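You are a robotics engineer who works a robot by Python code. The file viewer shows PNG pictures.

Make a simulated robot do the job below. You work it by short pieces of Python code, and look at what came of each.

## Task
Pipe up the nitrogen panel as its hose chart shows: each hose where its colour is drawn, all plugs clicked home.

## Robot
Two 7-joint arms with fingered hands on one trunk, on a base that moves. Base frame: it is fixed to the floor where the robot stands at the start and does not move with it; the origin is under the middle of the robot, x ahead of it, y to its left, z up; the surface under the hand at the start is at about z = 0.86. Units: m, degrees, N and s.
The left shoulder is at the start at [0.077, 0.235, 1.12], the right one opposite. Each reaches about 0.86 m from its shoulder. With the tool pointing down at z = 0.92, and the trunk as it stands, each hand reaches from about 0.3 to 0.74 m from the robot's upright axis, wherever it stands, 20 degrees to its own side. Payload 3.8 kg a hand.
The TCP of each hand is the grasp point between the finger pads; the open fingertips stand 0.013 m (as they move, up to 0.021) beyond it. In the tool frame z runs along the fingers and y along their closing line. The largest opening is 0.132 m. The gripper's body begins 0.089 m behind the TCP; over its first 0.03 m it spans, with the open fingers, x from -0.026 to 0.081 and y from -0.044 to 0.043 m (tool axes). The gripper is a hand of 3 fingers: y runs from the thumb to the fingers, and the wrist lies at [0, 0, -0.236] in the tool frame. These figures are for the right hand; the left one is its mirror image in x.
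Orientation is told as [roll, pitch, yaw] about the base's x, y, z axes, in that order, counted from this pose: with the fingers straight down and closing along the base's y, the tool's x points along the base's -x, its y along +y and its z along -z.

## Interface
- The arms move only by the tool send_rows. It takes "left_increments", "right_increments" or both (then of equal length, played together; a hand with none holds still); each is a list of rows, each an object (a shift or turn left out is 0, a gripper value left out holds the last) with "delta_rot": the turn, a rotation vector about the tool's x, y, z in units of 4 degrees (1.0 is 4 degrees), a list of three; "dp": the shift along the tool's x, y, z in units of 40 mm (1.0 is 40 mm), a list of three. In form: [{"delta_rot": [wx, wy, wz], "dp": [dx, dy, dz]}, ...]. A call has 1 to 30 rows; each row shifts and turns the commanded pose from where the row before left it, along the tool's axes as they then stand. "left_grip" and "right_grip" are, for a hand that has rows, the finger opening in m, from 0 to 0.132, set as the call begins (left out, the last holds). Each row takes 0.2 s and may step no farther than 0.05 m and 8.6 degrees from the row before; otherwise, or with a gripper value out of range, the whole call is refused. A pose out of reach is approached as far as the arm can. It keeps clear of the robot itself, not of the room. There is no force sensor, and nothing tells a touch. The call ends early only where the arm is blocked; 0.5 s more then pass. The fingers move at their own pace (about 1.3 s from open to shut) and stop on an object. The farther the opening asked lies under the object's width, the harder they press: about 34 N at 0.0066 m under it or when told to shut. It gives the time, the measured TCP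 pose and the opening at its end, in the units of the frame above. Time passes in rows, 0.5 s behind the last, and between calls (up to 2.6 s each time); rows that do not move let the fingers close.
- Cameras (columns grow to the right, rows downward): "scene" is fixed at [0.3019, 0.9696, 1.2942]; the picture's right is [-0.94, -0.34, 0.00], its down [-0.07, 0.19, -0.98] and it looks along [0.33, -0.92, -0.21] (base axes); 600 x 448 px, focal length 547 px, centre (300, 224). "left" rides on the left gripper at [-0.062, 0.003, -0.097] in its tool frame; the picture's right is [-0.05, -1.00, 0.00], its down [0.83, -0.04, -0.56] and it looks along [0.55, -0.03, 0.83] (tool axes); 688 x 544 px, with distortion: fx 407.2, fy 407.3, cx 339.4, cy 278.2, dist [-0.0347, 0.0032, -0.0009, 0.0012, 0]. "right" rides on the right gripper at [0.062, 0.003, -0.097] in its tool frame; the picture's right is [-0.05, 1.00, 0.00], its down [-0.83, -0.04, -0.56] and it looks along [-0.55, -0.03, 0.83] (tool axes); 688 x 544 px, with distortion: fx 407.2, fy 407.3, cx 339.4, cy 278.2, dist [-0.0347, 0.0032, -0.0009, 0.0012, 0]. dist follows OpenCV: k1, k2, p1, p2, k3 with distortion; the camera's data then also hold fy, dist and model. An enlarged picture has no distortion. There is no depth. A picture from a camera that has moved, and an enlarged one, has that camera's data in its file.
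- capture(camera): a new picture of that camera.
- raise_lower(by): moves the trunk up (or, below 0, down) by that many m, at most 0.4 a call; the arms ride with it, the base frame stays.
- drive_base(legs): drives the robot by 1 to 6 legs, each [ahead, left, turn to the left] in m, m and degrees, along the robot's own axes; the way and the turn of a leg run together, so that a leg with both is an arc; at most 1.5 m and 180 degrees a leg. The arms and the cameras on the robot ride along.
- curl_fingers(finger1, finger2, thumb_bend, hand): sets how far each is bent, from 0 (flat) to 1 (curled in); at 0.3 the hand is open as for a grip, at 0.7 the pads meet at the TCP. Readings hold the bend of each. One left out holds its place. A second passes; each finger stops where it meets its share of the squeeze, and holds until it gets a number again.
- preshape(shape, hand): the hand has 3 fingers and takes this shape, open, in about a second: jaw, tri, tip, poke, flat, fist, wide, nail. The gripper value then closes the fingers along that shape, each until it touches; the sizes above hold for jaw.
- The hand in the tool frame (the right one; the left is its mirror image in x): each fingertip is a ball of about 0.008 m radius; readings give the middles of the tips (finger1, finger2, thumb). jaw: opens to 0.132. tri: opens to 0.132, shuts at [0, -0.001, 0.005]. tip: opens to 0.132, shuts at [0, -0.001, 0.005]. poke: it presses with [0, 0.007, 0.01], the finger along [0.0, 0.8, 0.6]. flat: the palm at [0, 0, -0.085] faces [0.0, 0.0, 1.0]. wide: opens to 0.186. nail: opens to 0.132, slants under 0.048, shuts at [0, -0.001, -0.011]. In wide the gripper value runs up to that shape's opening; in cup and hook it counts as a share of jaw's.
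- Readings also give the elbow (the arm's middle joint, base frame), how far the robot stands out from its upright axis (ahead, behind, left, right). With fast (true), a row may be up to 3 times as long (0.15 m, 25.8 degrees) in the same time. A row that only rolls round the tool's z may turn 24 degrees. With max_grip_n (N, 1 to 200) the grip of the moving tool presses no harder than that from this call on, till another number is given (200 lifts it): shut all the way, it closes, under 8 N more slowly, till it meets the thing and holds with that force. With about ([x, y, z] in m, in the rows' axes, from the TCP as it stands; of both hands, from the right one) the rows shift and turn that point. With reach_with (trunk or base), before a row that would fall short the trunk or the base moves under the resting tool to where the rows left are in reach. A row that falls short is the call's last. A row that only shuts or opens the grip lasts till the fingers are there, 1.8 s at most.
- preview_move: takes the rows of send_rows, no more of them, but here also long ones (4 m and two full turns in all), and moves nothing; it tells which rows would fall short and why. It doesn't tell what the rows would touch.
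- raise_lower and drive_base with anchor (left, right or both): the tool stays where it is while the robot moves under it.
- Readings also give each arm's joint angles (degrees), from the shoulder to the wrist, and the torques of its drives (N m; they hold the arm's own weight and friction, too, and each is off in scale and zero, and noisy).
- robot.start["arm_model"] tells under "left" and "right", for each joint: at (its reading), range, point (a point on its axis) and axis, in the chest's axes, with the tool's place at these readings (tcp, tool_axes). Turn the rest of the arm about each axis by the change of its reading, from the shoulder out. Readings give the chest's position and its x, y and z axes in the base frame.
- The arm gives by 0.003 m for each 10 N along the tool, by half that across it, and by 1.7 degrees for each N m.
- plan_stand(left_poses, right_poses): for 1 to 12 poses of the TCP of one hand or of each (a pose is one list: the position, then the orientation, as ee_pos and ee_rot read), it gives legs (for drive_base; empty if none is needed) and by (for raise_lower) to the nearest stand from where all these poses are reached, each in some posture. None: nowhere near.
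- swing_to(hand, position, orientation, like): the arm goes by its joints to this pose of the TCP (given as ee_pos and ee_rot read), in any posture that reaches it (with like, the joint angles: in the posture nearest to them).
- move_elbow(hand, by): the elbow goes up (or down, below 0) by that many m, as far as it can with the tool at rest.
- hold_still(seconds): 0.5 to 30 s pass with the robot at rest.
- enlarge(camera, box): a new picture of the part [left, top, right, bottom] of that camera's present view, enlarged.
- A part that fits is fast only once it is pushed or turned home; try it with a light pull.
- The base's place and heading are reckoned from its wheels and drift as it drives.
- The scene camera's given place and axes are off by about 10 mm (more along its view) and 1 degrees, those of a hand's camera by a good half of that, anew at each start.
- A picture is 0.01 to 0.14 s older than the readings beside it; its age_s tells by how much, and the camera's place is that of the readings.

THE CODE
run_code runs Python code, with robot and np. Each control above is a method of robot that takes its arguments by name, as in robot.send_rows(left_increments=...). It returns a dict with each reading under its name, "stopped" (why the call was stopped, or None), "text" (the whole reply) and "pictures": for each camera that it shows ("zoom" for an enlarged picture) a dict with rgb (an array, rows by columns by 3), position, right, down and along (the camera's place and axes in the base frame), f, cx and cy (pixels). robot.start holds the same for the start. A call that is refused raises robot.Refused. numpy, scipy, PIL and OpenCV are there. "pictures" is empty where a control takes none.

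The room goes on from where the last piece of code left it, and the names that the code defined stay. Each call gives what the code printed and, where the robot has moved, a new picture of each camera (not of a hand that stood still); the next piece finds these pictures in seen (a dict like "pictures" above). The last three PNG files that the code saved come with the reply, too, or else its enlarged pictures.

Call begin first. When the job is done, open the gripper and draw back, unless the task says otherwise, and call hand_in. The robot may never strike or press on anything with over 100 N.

Request:
begin()

```text
The code runs in /workdir/runs/start0.
time: 0.0
left_ee_pos: [0.4697, 0.153, 0.9875]
left_ee_rot: [0.0, 0.1, 0.1]
left_finger_gap: 0.132
left_shape: jaw
left_bend: [0.3, 0.3, 0.3]
left_fingertips: [[-0.0116, 0.0737, 0.0051], [0.0123, 0.0742, 0.0048], [0.0002, -0.0745, 0.0041]]
left_joint angles: [111.3, 65.1, -67.0, 107.7, -77.0, 96.8, -20.9]
left_joint torques: [13.41, 3.47, 5.93, -0.95, -0.07, 0.09, 0.03]
left_elbow: [0.3354, 0.4172, 1.1794]
right_ee_pos: [0.2759, -0.1285, 1.2908]
right_ee_rot: [0.0, 0.0, 0.0]
right_finger_gap: 0.1318
right_shape: jaw
right_bend: [0.3, 0.3, 0.3]
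right_fingertips: [[0.012, 0.0739, 0.0048], [-0.0119, 0.0739, 0.0052], [0.0004, -0.0745, 0.0035]]
right_joint angles: [166.5, 66.9, -78.6, 97.0, 147.4, -115.2, -8.7]
right_joint torques: [7.78, -0.9, 4.09, -3.48, -0.01, -0.03, -0.13]
right_elbow: [0.2224, -0.3828, 1.3765]
trunk travel left (down, up): [-0.408, 0.073]
robot x, y, heading: [-0.0017, -0.001, -0.1]
stands out: [0.556, 0.28, 0.48, 0.448]
chest position: [0.0302, 0.0009, 1.1095]
chest axes: [[0.9229, 0.0, -0.385], [0.0, 1.0, 0.0], [0.385, 0.0, 0.9229]]
at 0 s; pictures: scene, right, left
```

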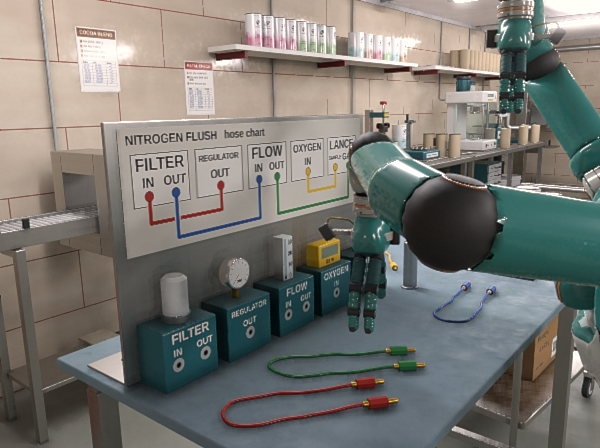

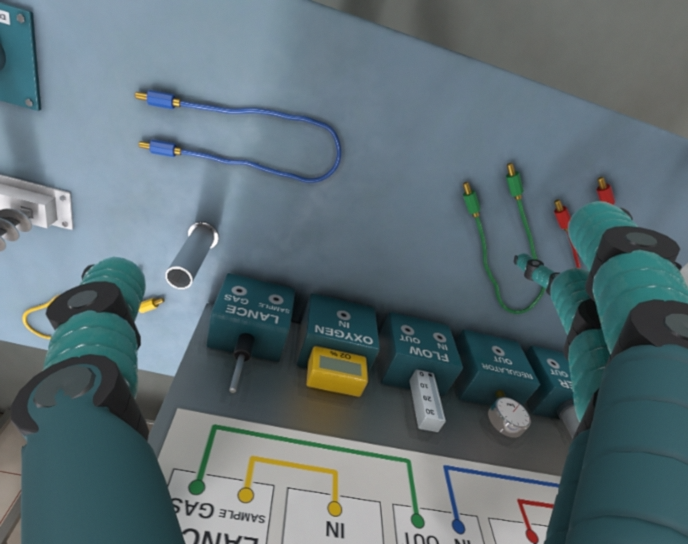

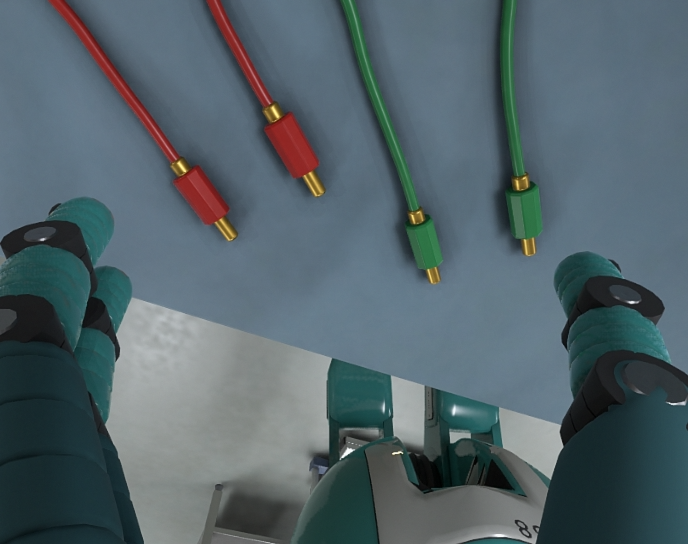

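```python
import pprint
print(robot.start.keys())
for k,v in robot.start['pictures'].items():
    print(k,{a:b for a,b in v.items() if a!='rgb'})
pprint.pprint(robot.start['arm_model'])
r=robot.enlarge(camera='scene',box=[100,110,400,334])
r=robot.enlarge(camera='scene',box=[130,230,400,430])
r=robot.enlarge(camera='right',box=[150,250,600,544])
```

```text
dict_keys(['stopped', 'text', 'time', 'left_ee_pos', 'left_ee_rot', 'left_finger_gap', 'left_shape', 'left_bend', 'left_fingertips', 'left_joint angles', 'left_joint torques', 'left_elbow', 'right_ee_pos', 'right_ee_rot', 'right_finger_gap', 'right_shape', 'right_bend', 'right_fingertips', 'right_joint angles', 'right_joint torques', 'right_elbow', 'trunk travel left (down, up)', 'robot x, y, heading', 'stands out', 'chest position', 'chest axes', 'pictures', 'arm_model'])
scene {'position': array([0.3019, 0.9696, 1.2942]), 'right': array([-0.9407, -0.3392,  0.    ]), 'down': array([-0.0702,  0.1948, -0.9783]), 'along': array([ 0.3318, -0.9203, -0.207 ]), 'f': 547.4, 'cx': 300.0, 'cy': 224.0, 'age_s': 0.045}
right {'position': array([ 0.2139, -0.1246,  1.388 ]), 'right': array([5.220e-02, 9.986e-01, 7.000e-04]), 'down': array([ 0.8304, -0.0438,  0.5555]), 'along': array([ 0.5548, -0.0284, -0.8315]), 'f': 407.2, 'cx': 339.4, 'cy': 278.2, 'fy': 407.3, 'dist': array([-0.0347,  0.0032, -0.0009,  0.0012,  0.    ]), 'model': 'radial', 'age_s': 0.056}
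left {'position': array([0.5328, 0.1567, 1.0854]), 'right': array([ 0.0523, -0.9986, -0.0016]), 'down': array([-0.83  , -0.0444,  0.5562]), 'along': array([-0.5555, -0.0278, -0.8311]), 'f': 407.2, 'cx': 339.4, 'cy': 278.2, 'fy': 407.3, 'dist': array([-0.0347,  0.0032, -0.0009,  0.0012,  0.    ]), 'model': 'radial', 'age_s': 0.037}
{'left': {'at': [111.3, 65.12, -67.04, 107.65, -77.02, 96.78, -20.92],
          'axis': [[0.0, -0.9553, -0.2955],
                   [-0.3633, -0.2753, 0.8901],
                   [-0.6243, -0.6372, -0.4519],
                   [0.6043, -0.0272, -0.7963],
                   [-0.2825, 0.9272, -0.2461],
                   [0.8617, 0.358, 0.3596],
                   [-0.3852, 0.0002, 0.9228]],
          'point': [[0.02, 0.1739, 0.0],
                    [0.039, 0.2347, 0.0266],
                    [0.0994, 0.2963, 0.0703],
                    [0.2549, 0.4173, 0.1842],
                    [0.3039, 0.3401, 0.2239],
                    [0.361, 0.1525, 0.2737],
                    [0.3822, 0.1525, 0.223]],
          'range': [[-66.0, 170.0],
                    [-23.0, 147.0],
                    [-147.0, 147.0],
                    [2.0, 144.0],
                    [-164.0, 164.0],
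                    [-115.0, 115.0],
                    [-172.0, 172.0]],
          'slides': [False, False, False, False, False, False, False],
          'tcp': [0.4521, 0.1524, 0.0556],
          'tool_axes': [[-0.9228, -0.001, -0.3852],
                        [-0.0008, 1.0, -0.0006],
                        [0.3852, -0.0002, -0.9228]]},
 'right': {'at': [166.54, 66.85, -78.55, 97.03, 147.44, -115.17, -8.69],
           'axis': [[0.0, -0.9553, 0.2955],
                    [0.9725, -0.0688, -0.2223],
                    [0.1506, -0.5422, 0.8266],
                    [-0.9884, -0.0988, 0.1153],
                    [-0.0374, 0.8945, 0.4454],
                    [0.9123, -0.1514, 0.3806],
                    [0.3851, 0.0003, -0.9229]],
           'point': [[0.02, -0.1739, 0.0],
                     [0.0248, -0.231, 0.0384],
                     [0.0393, -0.2835, 0.1184],
                     [0.0728, -0.3811, 0.3212],
                     [0.0735, -0.3089, 0.3899],
                     [0.066, -0.1278, 0.4801],
                     [0.0871, -0.1278, 0.4293]],
           'range': [[-66.0, 170.0],
                     [-23.0, 147.0],
                     [-147.0, 147.0],
                     [2.0, 144.0],
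                     [-164.0, 164.0],
                     [-115.0, 115.0],
                     [-172.0, 172.0]],
           'slides': [False, False, False, False, False, False, False],
           'tcp': [0.157, -0.1278, 0.2619],
           'tool_axes': [[-0.9229, 0.0003, -0.3851],
                         [0.0001, 1.0, 0.0004],
                         [0.3851, 0.0003, -0.9229]]}}
at 0 s; pictures: 002_zoom.png, 003_zoom.png, 004_zoom.png
```

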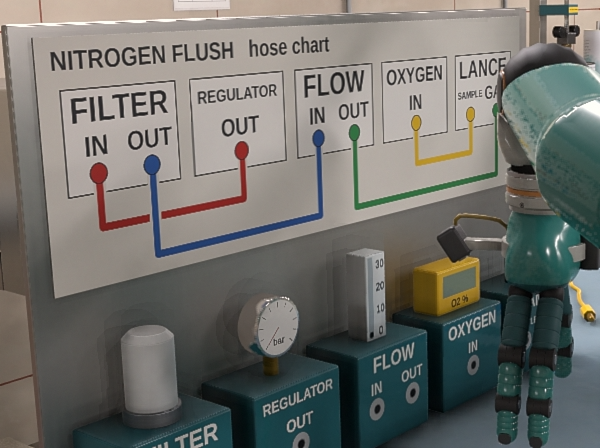

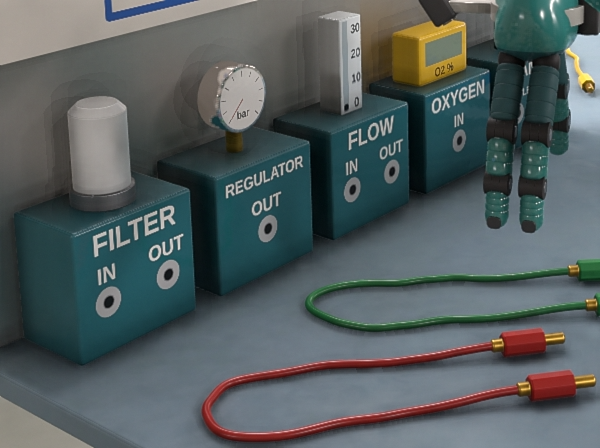

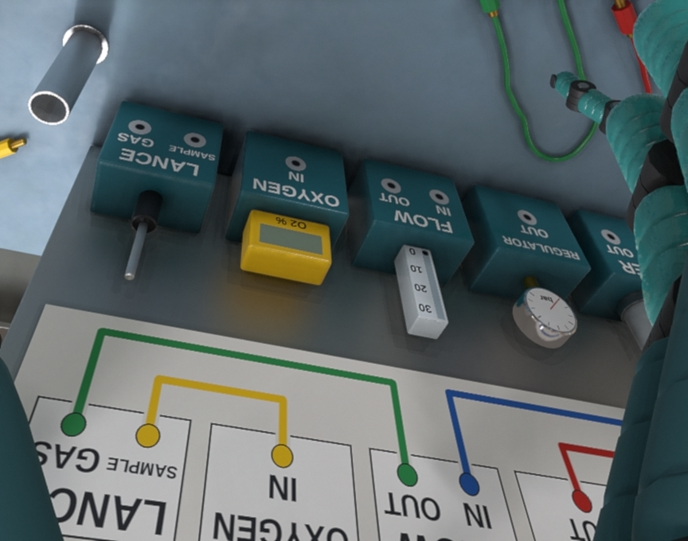

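```python
import cv2, json
from scipy.spatial.transform import Rotation as Rot
from PIL import Image
np.set_printoptions(precision=4,suppress=True,linewidth=150)
R0=np.diag([-1.,1,-1])
def rpy2R(rpy): return Rot.from_euler('xyz',rpy,degrees=True).as_matrix()@R0
def R2rpy(R): return Rot.from_matrix(R@R0.T).as_euler('xyz',degrees=True)
def ray(pic,u,v):
    if 'dist' in pic and pic.get('dist') is not None:
        K=np.array([[pic['f'],0,pic['cx']],[0,pic.get('fy',pic['f']),pic['cy']],[0,0,1]])
        x,y=cv2.undistortPoints(np.array([[[u,v]]],float),K,np.array(pic['dist']))[0,0]
    else:
        x=(u-pic['cx'])/pic['f'];y=(v-pic['cy'])/pic.get('fy',pic['f'])
    d=np.array(pic['along'])+x*np.array(pic['right'])+y*np.array(pic['down'])
    return np.array(pic['position']),d/np.linalg.norm(d)
def onz(pic,u,v,z):
    o,d=ray(pic,u,v); return o+d*(z-o[2])/d[2]
def proj(pic,P):
    P=np.atleast_2d(P)-pic['position']
    X=np.c_[P@pic['right'],P@pic['down'],P@pic['along']]
    K=np.array([[pic['f'],0,pic['cx']],[0,pic.get('fy',pic['f']),pic['cy']],[0,0,1]])
    d=np.array(pic['dist']) if pic.get('dist') is not None else np.zeros(5)
    return cv2.projectPoints(X,np.zeros(3),np.zeros(3),K,d)[0][:,0].squeeze()
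def tri(obs):
    A=np.zeros((3,3));b=np.zeros(3);rs=[]
    for p,u,v in obs:
        o,d=ray(p,u,v);M=np.eye(3)-np.outer(d,d);A+=M;b+=M@o;rs.append((o,M))
    X=np.linalg.solve(A,b)
    return X,[round(float(np.linalg.norm(M@(X-o))),4) for o,M in rs]
S0=robot.start['pictures']
sc,rc,lc=S0['scene'],S0['right'],S0['left']
def z1(u,v): return (130+u*270/600,230+v*200/448)
def z2(u,v): return (150+u*450/688,250+v*294/544)
print({a:b for a,b in r['pictures']['zoom'].items() if a!='rgb'})
zr=r['pictures']['zoom']
for n,s,rr in [('filter out',(205,352),(610,237)),('reg',(250,332),(526,217)),('flow in',(288,315),(438,197)),('flow out',(306,307),(390,185)),('oxy',(336,293),(295,163))]:
    print(n,tri([(sc,*s),(zr,*rr)]))
for n,s,l in [('red1',(398,400),(232,238)),('red2',(383,381),(320,193)),('g1',(425,364),(435,281)),('g2',(416,349),(530,253))]:
    print(n,tri([(sc,*s),(lc,*l)]), onz(lc,*l,0.868))
for n,p in [('b1',(137,96)),('b1r',(180,103)),('b2',(140,146)),('b2r',(180,152)),('bloop',(338,150)),('y',(163,300)),('post',(203,235)),('g',(467,183)),('g',(511,164)),('r',(558,200)),('r',(601,178))]:
    print(n,onz(rc,*p,0.868))
```

```text
{'position': array([ 0.2139, -0.1246,  1.388 ]), 'right': array([0.0522, 0.9986, 0.0007]), 'down': array([ 0.8304, -0.0438,  0.5555]), 'along': array([ 0.5548, -0.0284, -0.8315]), 'f': 606.3, 'cx': 289.4, 'cy': 108.5, 'age_s': 0.056}
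filter out (array([0.7428, 0.217 , 0.8916]), [0.0009, 0.0009])
reg (array([0.7064, 0.1155, 0.8918]), [0.0013, 0.0013])
flow in (array([0.6707, 0.0144, 0.8923]), [0.0012, 0.0012])
flow out (array([ 0.651 , -0.0387,  0.8926]), [0.0017, 0.0017])
oxy (array([ 0.6154, -0.1393,  0.8937]), [0.0024, 0.0024])
red1 (array([0.4154, 0.2164, 0.8677]), [0.0022, 0.0022]) [0.4132 0.2158 0.868 ]
red2 (array([0.4475, 0.1645, 0.8672]), [0.0032, 0.0032]) [0.4447 0.1634 0.868 ]
g1 (array([0.3925, 0.0896, 0.8711]), [0.0017, 0.0017]) [0.3886 0.0877 0.868 ]
g2 (array([0.4156, 0.0351, 0.8709]), [0.0014, 0.0014]) [0.4125 0.0324 0.868 ]
b1 [ 0.2865 -0.3708  0.868 ]
b1r [ 0.2977 -0.321   0.868 ]
b2 [ 0.3453 -0.3859  0.868 ]
b2r [ 0.356  -0.3364  0.868 ]
bloop [ 0.365 -0.134  0.868]
y [ 0.5881 -0.4275  0.868 ]
post [ 0.4759 -0.3347  0.868 ]
g [0.4175 0.0354 0.868 ]
g [0.3942 0.0899 0.868 ]
r [0.4479 0.164  0.868 ]
r [0.4188 0.2147 0.868 ]
at 0 s; pictures: none, as the robot has not moved
```

```python
last={k:v for k,v in robot.start.items()}
def upd(r):
    global last
    last=r
    if r.get('stopped'): print('STOPPED:',r['stopped'])
    return r
def pose(h):
    return np.array(last[h+'_ee_pos']),rpy2R(last[h+'_ee_rot'])
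def mkrows(p0,R0_,wps,step=0.03,rstep=7.0):
    rows=[];p=p0.copy();R=R0_.copy()
    for (p1,R1) in wps:
        p1=np.array(p1,float)
        if R1 is None: R1=R.copy()
        rv=Rot.from_matrix(R.T@R1).as_rotvec()
        n=int(max(1,np.ceil(np.linalg.norm(p1-p)/step-1e-6),np.ceil(np.degrees(np.linalg.norm(rv))/rstep-1e-6)))
        dpw=(p1-p)/n
        for i in range(n):
            rows.append({'dp':(R.T@dpw/0.04).tolist(),'delta_rot':(np.degrees(rv)/n/4).tolist()})
            p=p+dpw;R=R@Rot.from_rotvec(rv/n).as_matrix()
    return rows
def go(h,wps,step=0.03,rstep=7.0,grip=None,quiet=False,**kw):
    p,R=pose(h)
    rows=mkrows(p,R,wps,step,rstep)
    for i in range(0,len(rows),30):
        a={h+'_increments':rows[i:i+30]}
        if grip is not None: a[h+'_grip']=grip
        a.update(kw)
        r=upd(robot.send_rows(**a))
        if r.get('stopped'): break
    if not quiet: st(h)
    return r
def prev(h,wps):
    p,R=pose(h)
    rows=mkrows(p,R,wps,0.2,40)
    r=robot.preview_move(**{h+'_increments':rows}); print(r['text']); return r
def st(h):
    print(h,'t',last['time'],'pos',last[h+'_ee_pos'],'rot',last[h+'_ee_rot'],'gap',last[h+'_finger_gap'],'q',last[h+'_joint angles'],'elb',last[h+'_elbow'])
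def Rz(a): return Rot.from_euler('z',a,degrees=True).as_matrix()
def ori(h,head,tilt=0):
    # camera looks towards heading 'head'; fingers lean forward by tilt
    R=Rz(head)@Rot.from_euler('y',-tilt,degrees=True).as_matrix()
    return R@(R0 if h=='right' else Rz(180)@R0)
def cap(c): return robot.capture(camera=c)['pictures'][c]
def zoom(c,box): return robot.enlarge(camera=c,box=[int(b) for b in box])['pictures']['zoom']
prev('right',[([0.36,-0.36,1.25],ori('right',-30,0))])
r=go('right',[([0.36,-0.36,1.25],ori('right',-30,0))])
print(r['text'])
```

```text
right hand would fall short: row 1, 2 (row 1: joint 1, 6 at its end (1 is at the shoulder); short by 0.083 m and 10.0 degrees; another posture of the arm reaches the last pose; with reach_with the robot looks for a place from which the rows are in reach)
right fingertips at the last pose, as now bent (base frame): [[0.387, -0.289, 1.245], [0.408, -0.301, 1.245], [0.323, -0.424, 1.246]]
right t 0.9 pos [0.2898, -0.1627, 1.284] rot [0.0, 0.1, -4.5] gap 0.1318 q [168.8, 72.4, -85.2, 98.7, 146.1, -115.4, -11.1] elb [0.2031, -0.4077, 1.3701]
time: 0.9
left_ee_pos: [0.4686, 0.1527, 0.9874]
left_ee_rot: [0.0, 0.1, 0.1]
left_finger_gap: 0.132
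left_shape: jaw
left_bend: [0.3, 0.3, 0.3]
left_fingertips: [[-0.0116, 0.0737, 0.0051], [0.0123, 0.0742, 0.0048], [0.0002, -0.0745, 0.0041]]
left_joint angles: [111.2, 65.1, -67.1, 107.6, -77.1, 96.7, -21.0]
left_joint torques: [13.67, 3.2, 5.96, -1.05, -0.02, 0.08, 0.04]
left_elbow: [0.3383, 0.4158, 1.1808]
right_ee_pos: [0.2898, -0.1627, 1.284]
right_ee_rot: [0.0, 0.1, -4.5]
right_finger_gap: 0.1318
right_shape: jaw
right_bend: [0.3, 0.3, 0.3]
right_fingertips: [[0.012, 0.0739, 0.0048], [-0.0119, 0.0739, 0.0052], [0.0004, -0.0745, 0.0035]]
right_joint angles: [168.8, 72.4, -85.2, 98.7, 146.1, -115.4, -11.1]
right_joint torques: [7.0, -2.12, 4.32, -3.25, -0.05, -0.13, -0.14]
right_elbow: [0.2031, -0.4077, 1.3701]
right hand out of reach, approached as far as the arm can: row 2 (row 2: joint 1, 6 at its end (1 is at the shoulder); short by 0.017 m and 2.0 degrees)
right joints allow a turn about the tool's z of: [180.0, -160.0]
trunk travel left (down, up): [-0.408, 0.073]
robot x, y, heading: [-0.0017, -0.0009, -0.1]
stands out: [0.556, 0.28, 0.481, 0.472]
chest position: [0.0287, 0.0006, 1.1106]
chest axes: [[0.9234, -0.0001, -0.3838], [0.0, 1.0, -0.0004], [0.3838, 0.0004, 0.9234]]
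at 1 s; pictures: scene, right
```

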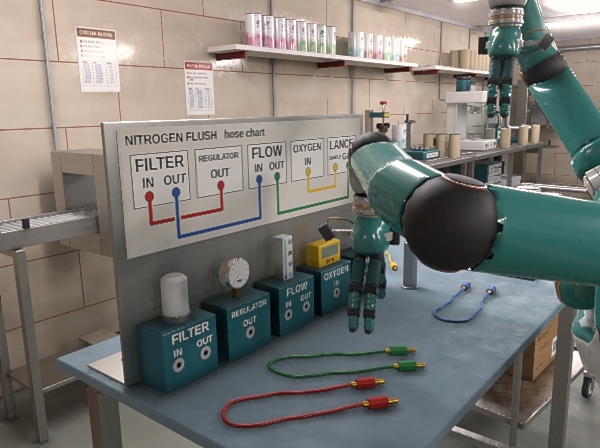

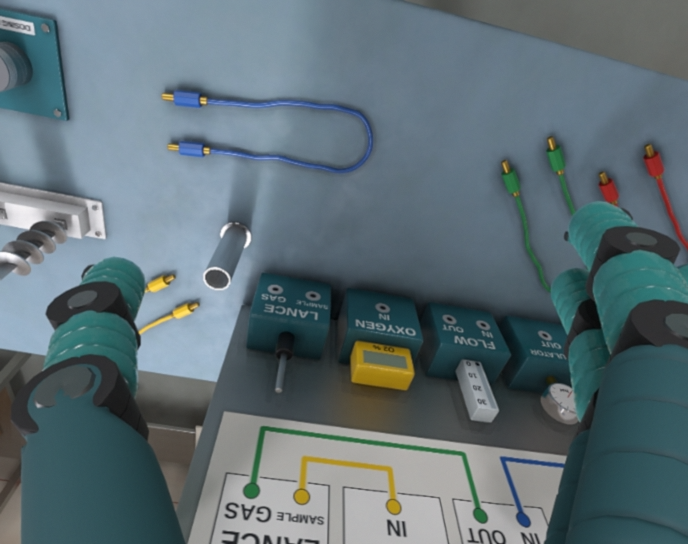

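```python
AM=robot.start['arm_model']
def fk(h,q,chest=None,full=False):
    m=AM[h];R=np.eye(3);t=np.zeros(3);pts=[]
    for i in range(7):
        a=np.array(m['axis'][i]);a/=np.linalg.norm(a);p=np.array(m['point'][i])
        pts.append(R@p+t)
        Ri=Rot.from_rotvec(a*np.radians(q[i]-m['at'][i])).as_matrix()
        t=t+R@(p-Ri@p);R=R@Ri
    P=R@np.array(m['tcp'])+t;Rt=R@np.array(m['tool_axes']).T
    if chest is None: chest=(np.array(last['chest position']),np.array(last['chest axes']).T)
    cp,cR=chest
    if full: return cp+cR@P,cR@Rt,[cp+cR@x for x in pts]
    return cp+cR@P,cR@Rt
for h in ['left','right']:
    P,R,pts=fk(h,last[h+'_joint angles'],full=True);print(P,R2rpy(R),pts[3],pts[5])
prev('right',[([0.33,-0.25,1.15],ori('right',-15,0)),([0.36,-0.36,1.15],ori('right',-30,0))])
```

```text
[0.4679 0.1531 0.9874] [-0.0384 -0.0495  0.0546] [0.3349 0.418  1.1822] [0.4676 0.1533 1.2237]
[ 0.289  -0.1622  1.2843] [ 0.033   0.0542 -4.4579] [ 0.2039 -0.4066  1.3708] [ 0.2893 -0.1623  1.5207]
every row is in reach
right fingertips at the last pose, as now bent (base frame): [[0.386, -0.291, 1.144], [0.406, -0.303, 1.144], [0.321, -0.426, 1.145]]
at 1 s; pictures: scene
```

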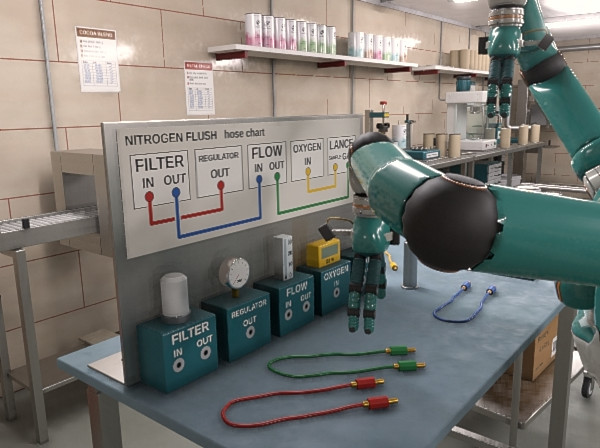

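```python
rc2=seen['right']
print('post top',tri([(rc,180,276),(rc2,217,278)]))
b=onz(rc,203,236,0.86);print('post base',b, onz(rc2,236,236,0.86))
for z in [0.95,1.0,1.02,1.05]: print(z,onz(rc,180,276,z),onz(rc2,217,278,z))
print('auger base',onz(rc2,50,222,0.88),onz(rc2,103,202,0.86),onz(rc2,103,238,0.86))
for z in [0.95,1.0,1.05,1.1]: print(z,onz(rc2,10,258,z))
print('dosing',onz(rc2,68,120,0.86),onz(rc2,55,12,0.86))
print('yellow',onz(rc2,197,304,0.868),onz(rc2,172,316,0.868),onz(rc2,174,277,0.868),onz(rc2,148,289,0.868))
print('edge',onz(rc2,400,0,0.86),onz(rc2,687,78,0.86),onz(lc,130,297,0.86),onz(lc,560,425,0.86),'back',onz(rc2,210,378,0.86))
z=zoom('scene',[340,80,560,244])
```

```text
post top (array([ 0.4869, -0.3411,  0.9593]), [0.0008, 0.0008])
post base [ 0.4815 -0.3384  0.86  ] [ 0.4815 -0.3363  0.86  ]
0.95 [ 0.4919 -0.3459  0.95  ] [ 0.4935 -0.3451  0.95  ]
1.0 [ 0.4602 -0.3206  1.    ] [ 0.4629 -0.3229  1.    ]
1.02 [ 0.4475 -0.3105  1.02  ] [ 0.4506 -0.314   1.02  ]
1.05 [ 0.4284 -0.2954  1.05  ] [ 0.4322 -0.3006  1.05  ]
auger base [ 0.4165 -0.581   0.88  ] [ 0.4054 -0.5068  0.86  ] [ 0.4589 -0.532   0.86  ]
0.95 [ 0.4303 -0.5996  0.95  ]
1.0 [ 0.407  -0.5479  1.    ]
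1.05 [ 0.3836 -0.4962  1.05  ]
1.1 [ 0.3603 -0.4446  1.1   ]
dosing [ 0.2954 -0.5028  0.86  ] [ 0.1853 -0.4627  0.86  ]
yellow [ 0.5879 -0.4282  0.868 ] [ 0.6065 -0.4771  0.868 ] [ 0.5336 -0.4467  0.868 ] [ 0.5499 -0.4955  0.868 ]
edge [ 0.227  -0.0874  0.86  ] [0.3435 0.248  0.86  ] [0.3586 0.2939 0.86  ] [ 0.235  -0.0557  0.86  ] back [ 0.7633 -0.4644  0.86  ]
at 1 s; pictures: 010_zoom.png
```

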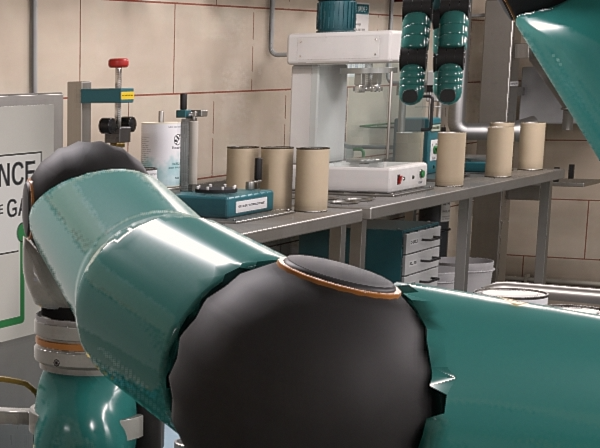

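```python
r=go('right',[([0.32,-0.22,1.19],ori('right',-15,0)),([0.38,-0.36,1.18],ori('right',-45,0))])
```

```text
right t 3.4 pos [0.3773, -0.3625, 1.1789] rot [0.2, 0.3, -45.0] gap 0.1318 q [162.0, 98.6, -102.1, 102.0, 122.3, -115.2, -5.5] elb [0.1601, -0.5103, 1.2725]
at 3 s; pictures: scene, right
```

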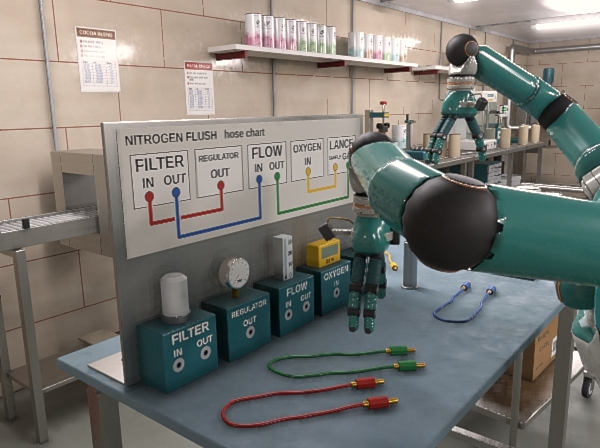

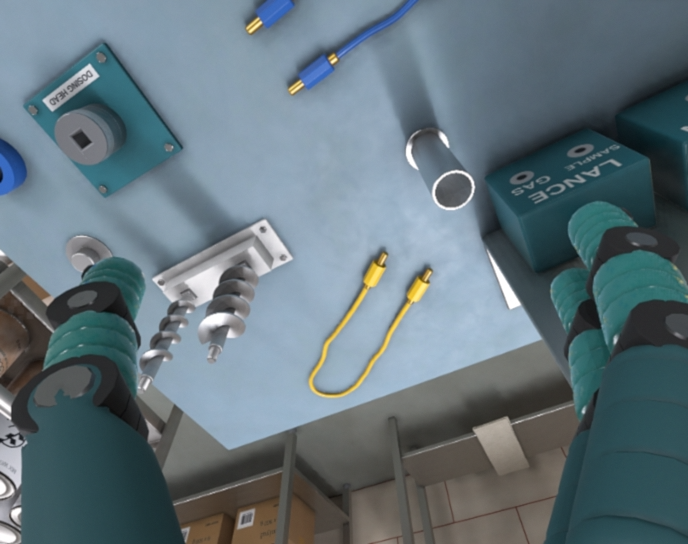

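```python
rc3=seen['right']
zl=zoom('left',[380,170,570,320])
r=go('left',[([0.45,0.20,1.0],rpy2R([0,0,90]))],grip=0.017)
r=upd(robot.hold_still(seconds=0.5)); print(last['left_fingertips'],last['left_bend'],last['left_finger_gap'])
c=proj(sc,[0.45,0.2,1.08]);print(c)
z=zoom('scene',[c[0]-110,c[1]-82,c[0]+110,c[1]+82])
```

```text
left t 6.5 pos [0.4503, 0.1998, 0.9993] rot [-0.4, -0.1, 90.1] gap 0.0169 q [113.9, 75.4, -70.6, 113.3, -73.4, 94.5, 65.0] elb [0.2971, 0.4573, 1.2024]
[[-0.0122, 0.0155, 0.0052], [0.0119, 0.0168, 0.0054], [0.0002, -0.0171, 0.004]] [0.65, 0.65, 0.65] 0.0173
[383.1132 257.6173]
at 7 s; pictures: scene, left, 013_zoom.png, 016_zoom.png
```

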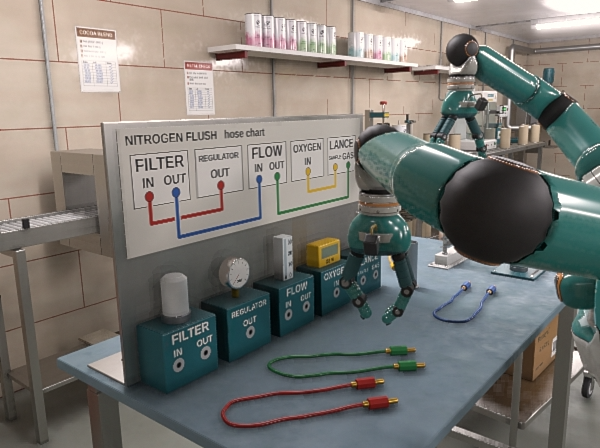

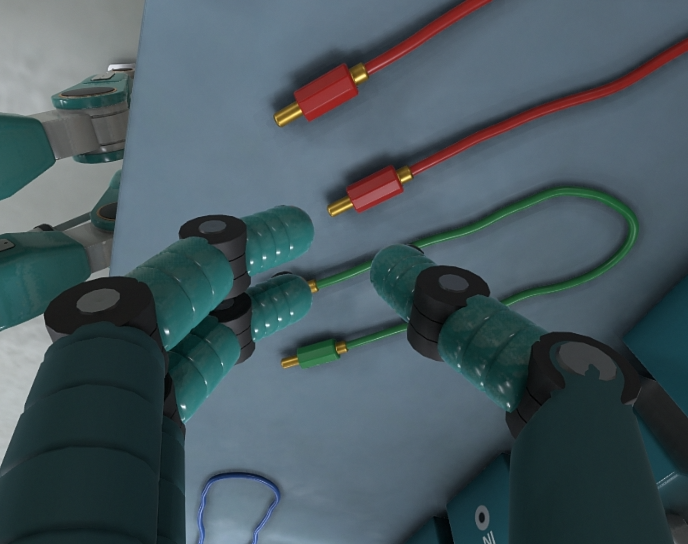

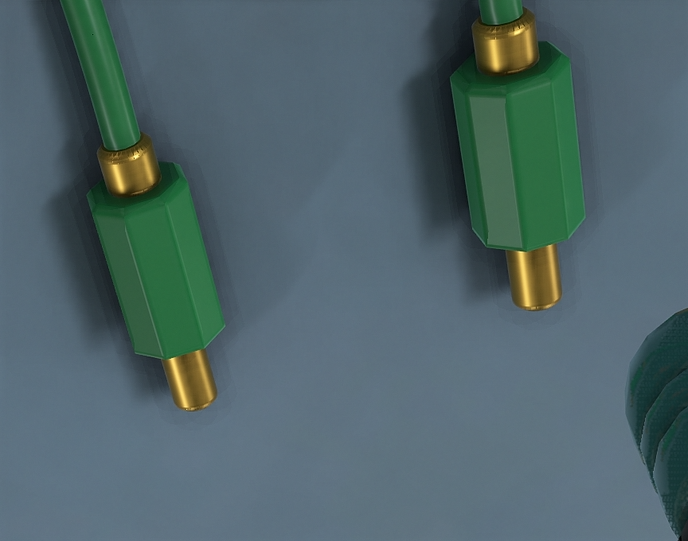

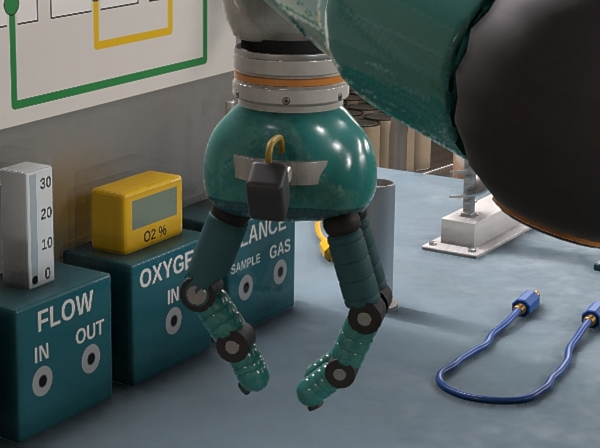

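```python
ims=[];ims2=[]
for shp in ['tip','tri','nail']:
    upd(robot.preshape(shape=shp,hand='left'));print(shp,'open',last['left_fingertips'],last['left_bend'])
    upd(robot.send_rows(left_increments=[{}],left_grip=0.035));print(shp,last['left_fingertips'],last['left_bend'],last['left_finger_gap'])
    upd(robot.send_rows(left_increments=[{}],left_grip=0.016));print(shp,last['left_fingertips'],last['left_bend'],last['left_finger_gap'])
    ims.append(zoom('scene',[325,250,440,336])['rgb']);ims2.append(cv2.resize(cap('left')['rgb'],(600,474)))
Image.fromarray(np.vstack([np.hstack(ims),np.hstack(ims2)])).save('shapes.png')
```

```text
tip open [[-0.0122, 0.0731, 0.0059], [0.0126, 0.073, 0.005], [0.0001, -0.0716, 0.0048]] [0.31, 0.3, 0.32]
tip [[-0.0121, 0.0225, 0.0051], [0.0116, 0.0218, 0.0055], [0.0, -0.0242, 0.0032]] [0.62, 0.62, 0.6] 0.0318
tip [[-0.0121, 0.0138, 0.0041], [0.0127, 0.0133, 0.0036], [-0.0003, -0.0129, 0.0026]] [0.67, 0.67, 0.66] 0.0159
tri open [[-0.0118, 0.0723, 0.0057], [0.0115, 0.0725, 0.0061], [-0.0009, -0.0737, 0.005]] [0.31, 0.3, 0.32]
tri [[-0.012, 0.0243, 0.0047], [0.0123, 0.0247, 0.0056], [-0.0001, -0.0279, 0.0047]] [0.6, 0.6, 0.59] 0.0345
tri [[-0.0117, 0.0161, 0.0055], [0.012, 0.0164, 0.0046], [-0.0005, -0.0172, 0.0032]] [0.65, 0.65, 0.65] 0.0157
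nail open [[-0.0123, 0.073, 0.006], [0.012, 0.0732, 0.0067], [0.0005, -0.0743, 0.0037]] [0.31, 0.31, 0.32]
nail [[-0.0116, 0.025, -0.0114], [0.0119, 0.0249, -0.0112], [-0.0007, -0.0267, -0.0119]] [0.65, 0.65, 0.47] 0.0347
nail [[-0.0116, 0.0126, -0.0117], [0.0122, 0.0127, -0.0127], [-0.0005, -0.0148, -0.0131]] [0.72, 0.72, 0.56] 0.014
at 20 s; pictures: scene, left, shapes.png
```

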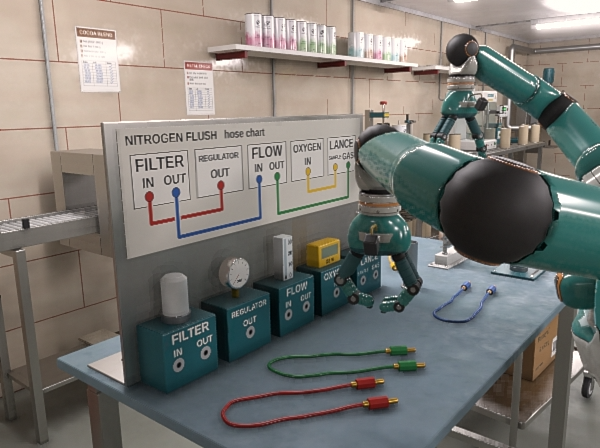

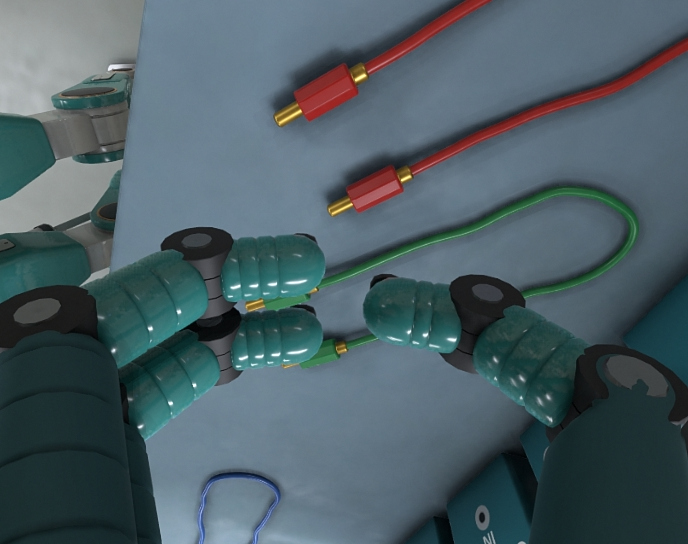

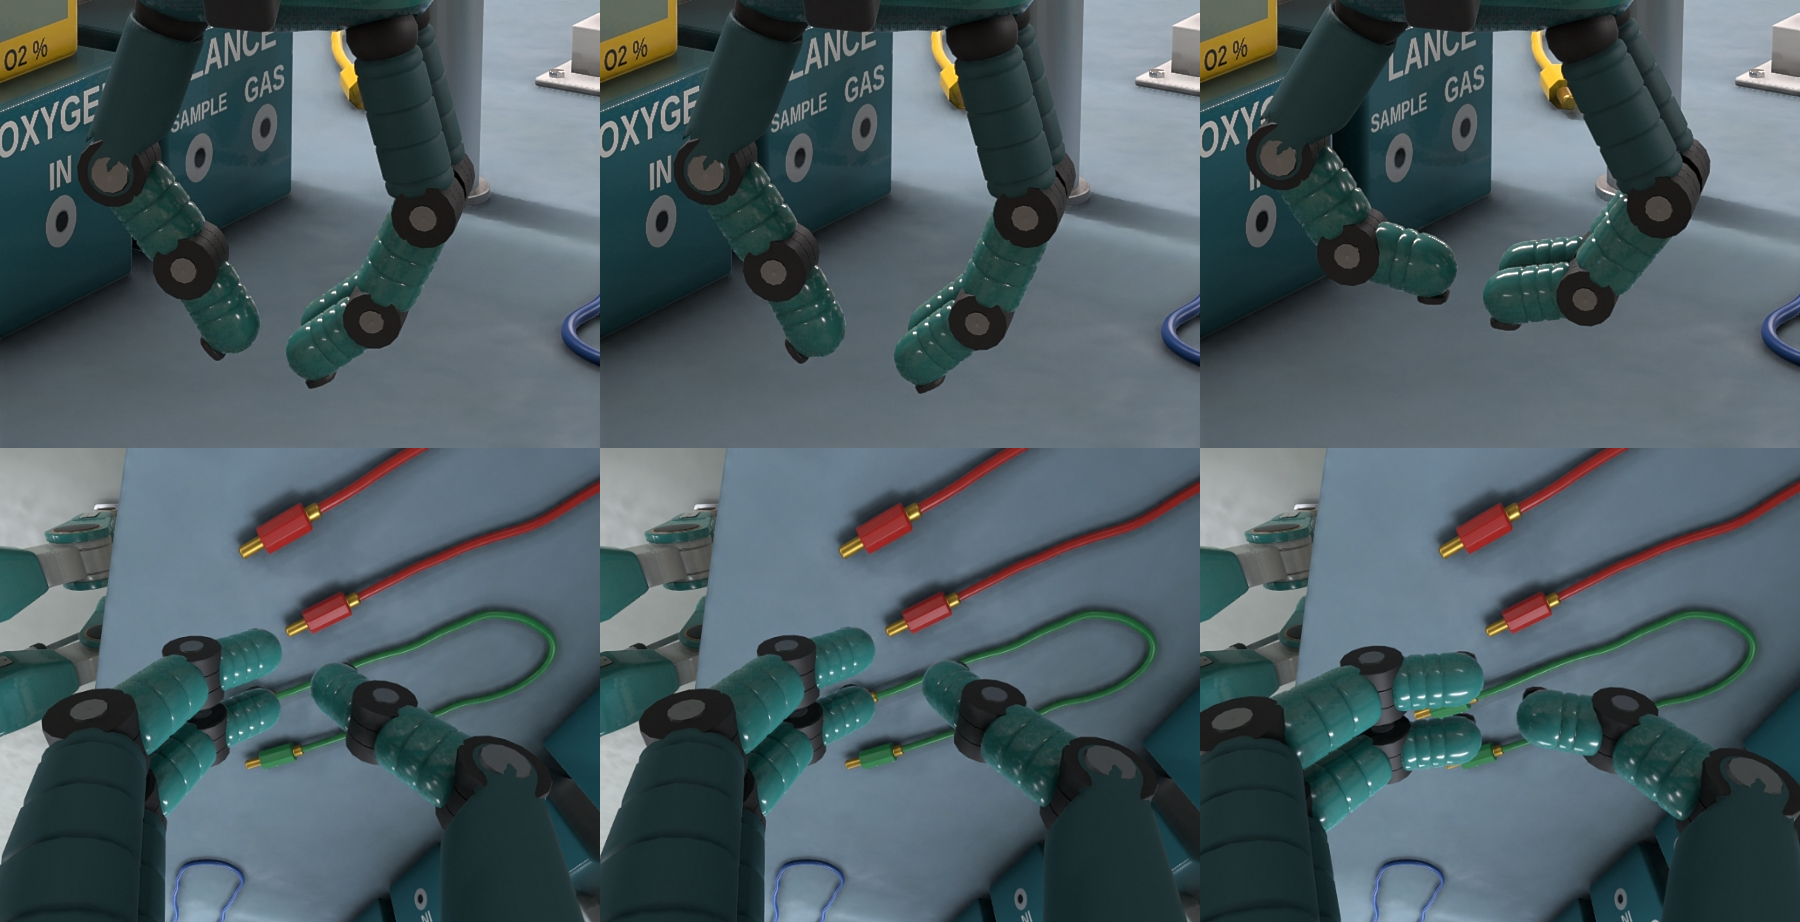

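```python
upd(robot.preshape(shape='jaw',hand='left'))
def D(a,b): return np.linalg.norm(a-b)
for zt in [0.86]:
  print('width',D(onz(zl,453,100,zt+0.012),onz(zl,572,80,zt+0.006)),'top len',D(onz(zl,505,93,zt+0.018),onz(zl,523,251,zt+0.018)),'top w',D(onz(zl,505,93,zt+.018),onz(zl,551,80,zt+.018)))
  print('nose w',D(onz(zl,509,275,zt+.009),onz(zl,561,272,zt+.009)),'collar w',D(onz(zl,474,45,zt+.009),onz(zl,538,40,zt+.009)),'hose',D(onz(zl,480,8,zt+.009),onz(zl,522,5,zt+.009)))
z5=zoom('left',[260,40,380,135])
prev('left',[([0.50,0.20,1.0],ori('left',-20,0))])
prev('left',[([0.50,0.20,1.0],ori('left',-20,20))])
```

```text
width 0.02145892454591918 top len 0.028326563135594198 top w 0.006655273041124829
nose w 0.008621161066235965 collar w 0.009622433320525604 hose 0.006235489276384288
every row is in reach
left fingertips at the last pose, as now bent (base frame): [[0.464, 0.136, 0.994], [0.486, 0.128, 0.994], [0.524, 0.269, 0.994]]
every row is in reach
left fingertips at the last pose, as now bent (base frame): [[0.466, 0.135, 0.99], [0.488, 0.127, 0.998], [0.526, 0.269, 0.995]]
at 21 s; pictures: scene, left, 035_zoom.png
```

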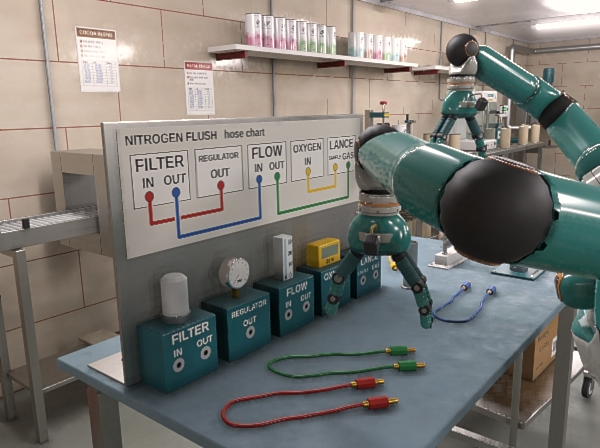

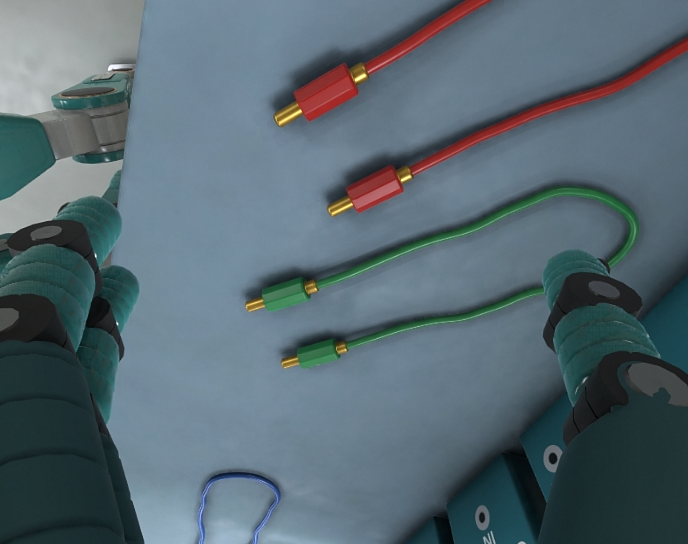

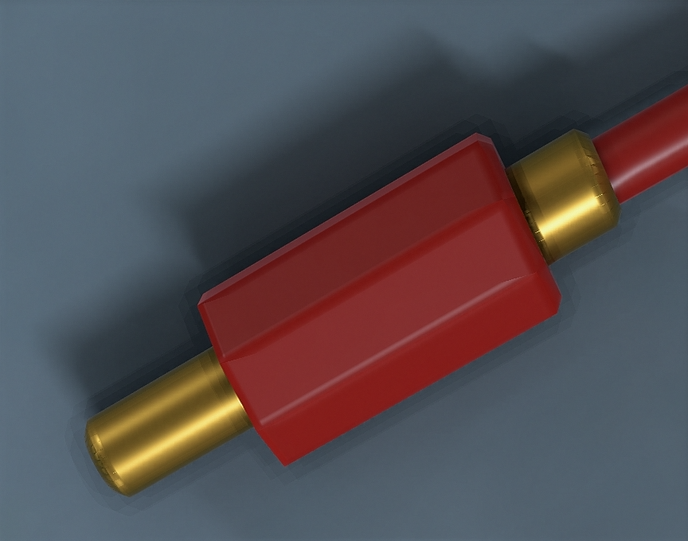

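```python
views={'left':[],'right':[]}
def snap(h):
    r=robot.capture(camera=h); p=r['pictures'][h]
    views[h].append(p); return p
r=go('left',[([0.55,0.19,0.97],ori('left',-20,15))])
p=snap('left'); print(robot.capture(camera='left').keys())
```

```text
left t 24.0 pos [0.5501, 0.1893, 0.9706] rot [0.3, 14.5, 160.3] gap 0.1311 q [110.7, 72.2, -74.6, 104.7, -86.8, 79.2, 128.6] elb [0.3128, 0.45, 1.1877]
dict_keys(['stopped', 'text', 'taken', 'pictures'])
at 24 s; pictures: scene, left
```

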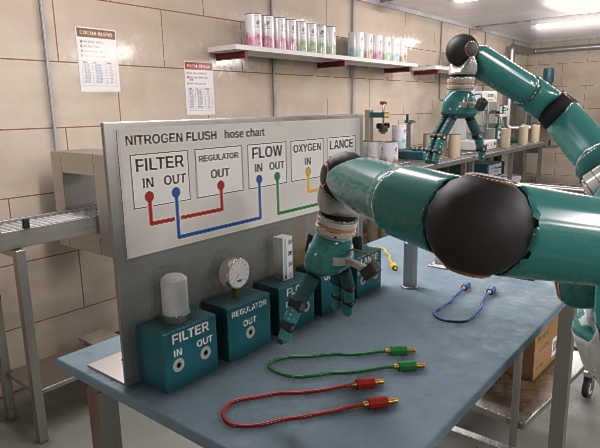

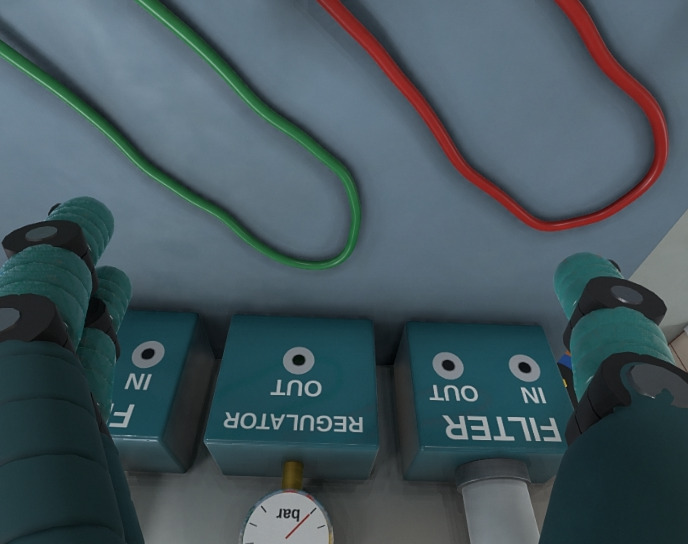

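```python
z=zoom('left',[245,315,360,406])
print({a:b for a,b in z.items() if a!='rgb'}, {a:b for a,b in p.items() if a!='rgb'})
z2_=zoom('scene',[160,315,260,390])
```

```text
{'position': array([0.47  , 0.2172, 1.0482]), 'right': array([ 0.2911,  0.9565, -0.0185]), 'down': array([ 0.6405, -0.1805,  0.7465]), 'along': array([ 0.7106, -0.2292, -0.6651]), 'f': 2400.9, 'cx': 563.4, 'cy': -216.9, 'age_s': 0.042} {'position': array([0.47  , 0.2172, 1.0482]), 'right': array([ 0.2911,  0.9565, -0.0185]), 'down': array([ 0.6405, -0.1805,  0.7465]), 'along': array([ 0.7106, -0.2292, -0.6651]), 'f': 407.2, 'cx': 339.4, 'cy': 278.2, 'fy': 407.3, 'dist': array([-0.0347,  0.0032, -0.0009,  0.0012,  0.    ]), 'model': 'radial', 'age_s': 0.042}
at 24 s; pictures: 043_zoom.png, 044_zoom.png
```

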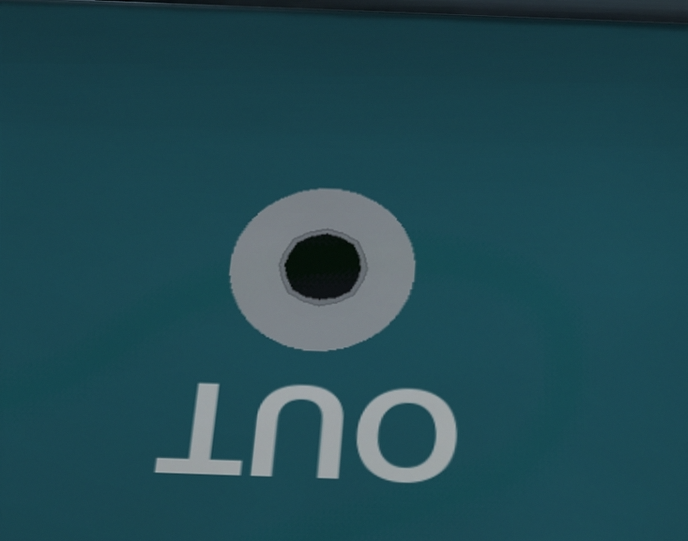

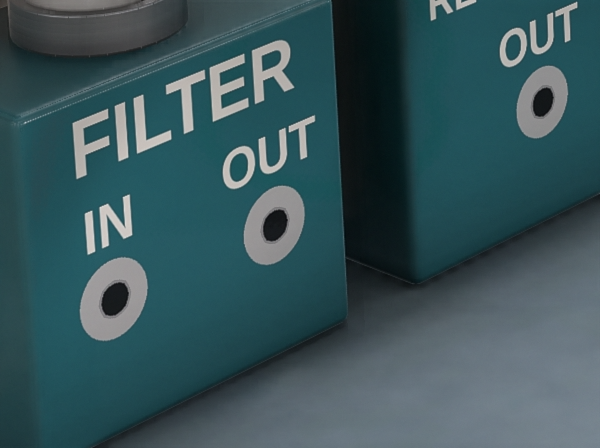

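```python
HEAD=-19.7
nv=Rz(HEAD)@[1,0,0]; lv=Rz(HEAD)@[0,1,0]; zv=np.array([0,0,1.])
PORT={'FI':np.array([0.7617,0.270,0.8916]),'FO':np.array([0.7428,0.217,0.8916]),'RO':np.array([0.7064,0.1155,0.8918]),'WI':np.array([0.6707,0.0144,0.892]),'WO':np.array([0.651,-0.0387,0.892]),'OI':np.array([0.6154,-0.1393,0.892]),'LS':np.array([0.5795,-0.240,0.892]),'LG':np.array([0.5606,-0.293,0.892])}
def zbox(cam,c,w):
    W,H=(600,448) if cam=='scene' else (688,544)
    h=w*H/W
    l=int(round(min(max(c[0]-w/2,0),W-w)));t=int(round(min(max(c[1]-h/2,0),H-h)))
    return [l,t,l+int(w),t+int(round(h))]
def findring(z,P,nrm=None,dbg=False):
    nrm=nv if nrm is None else nrm
    im=cv2.GaussianBlur(z['rgb'],(0,0),1.0).astype(float)
    c=proj(z,P); dist=(P-z['position'])@z['along']; rp=0.0113/dist*z['f']
    red=im[...,0]; 
    best=None
    for thr in (70,55,40,90):
        m=((red>thr)&(im[...,0]>0.72*im[...,1])&(im[...,0]<1.25*im[...,2])).astype(np.uint8)
        cs,hi=cv2.findContours(m,cv2.RETR_CCOMP,cv2.CHAIN_APPROX_NONE)
        for i,ct in enumerate(cs):
            if hi[0,i,3]!=-1 or len(ct)<40: continue
            e=cv2.fitEllipse(ct);a=cv2.contourArea(ct)
            if not (0.8<max(e[1])/2/rp<1.3): continue
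            if abs(a/(np.pi*e[1][0]*e[1][1]/4)-1)>0.02: continue
            if hi[0,i,2]==-1: continue
            ha=max(cv2.contourArea(cs[j]) for j in range(len(cs)) if hi[0,j,3]==i)
            if not (0.1<ha/a<0.3): continue
            d=np.linalg.norm(np.array(e[0])-c)
            if d<2*rp and (best is None or d<best[0]): best=(d,e,ct)
        if best: break
    if best is None: return None
    e=best[1]
    # subpixel radial edges
    from scipy.ndimage import map_coordinates as mc
    pts=[]
    A=np.radians(e[2]);M=np.array([[np.cos(A),-np.sin(A)],[np.sin(A),np.cos(A)]])@np.diag(np.array(e[1])/2)
    s=np.linspace(0.8,1.2,81)
    for t in np.linspace(0,2*np.pi,90,endpoint=False):
        v=M@[np.cos(t),np.sin(t)];xy=np.array(e[0])+s[:,None]*v
        pr=mc(red,[xy[:,1],xy[:,0]],order=1,mode='nearest');hi_,lo=np.median(pr[:15]),np.median(pr[-20:])
        if hi_-lo<20: continue
        k=np.where(pr<(hi_+lo)/2)[0]
        if len(k)==0 or k[0]==0: continue
        k=k[0];f=(pr[k-1]-(hi_+lo)/2)/(pr[k-1]-pr[k]);pts.append(xy[k-1]+f*(xy[k]-xy[k-1]))
    pts=np.array(pts)+0.5
    if len(pts)<50: return None
    o=z['position'];X=[]
    for u,v in pts:
        _,d=ray(z,u,v);X.append(o+d*((P-o)@nrm)/(d@nrm))
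    X=np.array(X);l_=np.cross(zv,nrm);xy=np.c_[(X-P)@l_,(X-P)@zv]
    sol=np.linalg.lstsq(np.c_[2*xy,np.ones(len(xy))],(xy**2).sum(1),rcond=None)[0]
    rad=np.sqrt(sol[2]+sol[0]**2+sol[1]**2);C=P+sol[0]*l_+sol[1]*zv
    res=np.std(np.linalg.norm(xy-sol[:2],axis=1)-rad)
    Cc=np.array([(C-o)@z['right'],(C-o)@z['down'],(C-o)@z['along']])
    return {'C':C,'rad':rad,'res':res,'dirc':Cc/np.linalg.norm(Cc),'ang':rad/np.linalg.norm(Cc),'pts':pts}
OBS=[]
def camR(p): return np.c_[p['right'],p['down'],p['along']]
def obsports(cam,names=None):
    p=cap(cam);W,H=(600,448) if cam=='scene' else (688,544);out={}
    for k in (names or PORT):
        P=PORT[k]
        if (P-p['position'])@p['along']<0.05: continue
        c=proj(p,P)
        if not(15<c[0]<W-15 and 15<c[1]<H-15): continue
        rp=0.0113/((P-p['position'])@p['along'])*p['f']
        z=zoom(cam,zbox(cam,c,max(W/6+1,rp*5)))
        f=findring(z,P)
        if f is None: continue
        out[k]=f
        OBS.append(dict(cam=cam,k=k,pos=np.array(z['position']),R=camR(z),d=f['dirc'],ang=f['ang'],t=last['time']))
        print(cam,k,f['C'],round(f['rad'],5),round(f['res'],5))
    return out
o=obsports('left');o=obsports('scene')
Image.fromarray(cap('left')['rgb']).save('a.png')
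```

```text
left FI [0.7606 0.2669 0.8985] 0.01121 6e-05
left FO [0.7416 0.2137 0.8988] 0.01115 3e-05
left RO [0.7053 0.1123 0.8994] 0.01113 3e-05
left WI [0.6694 0.0108 0.8998] 0.01119 5e-05
scene FI [0.7615 0.2694 0.8899] 0.01137 5e-05
scene FO [0.7425 0.2162 0.8908] 0.0113 8e-05
scene RO [0.7063 0.1152 0.8925] 0.01128 9e-05
at 24 s; pictures: a.png
```

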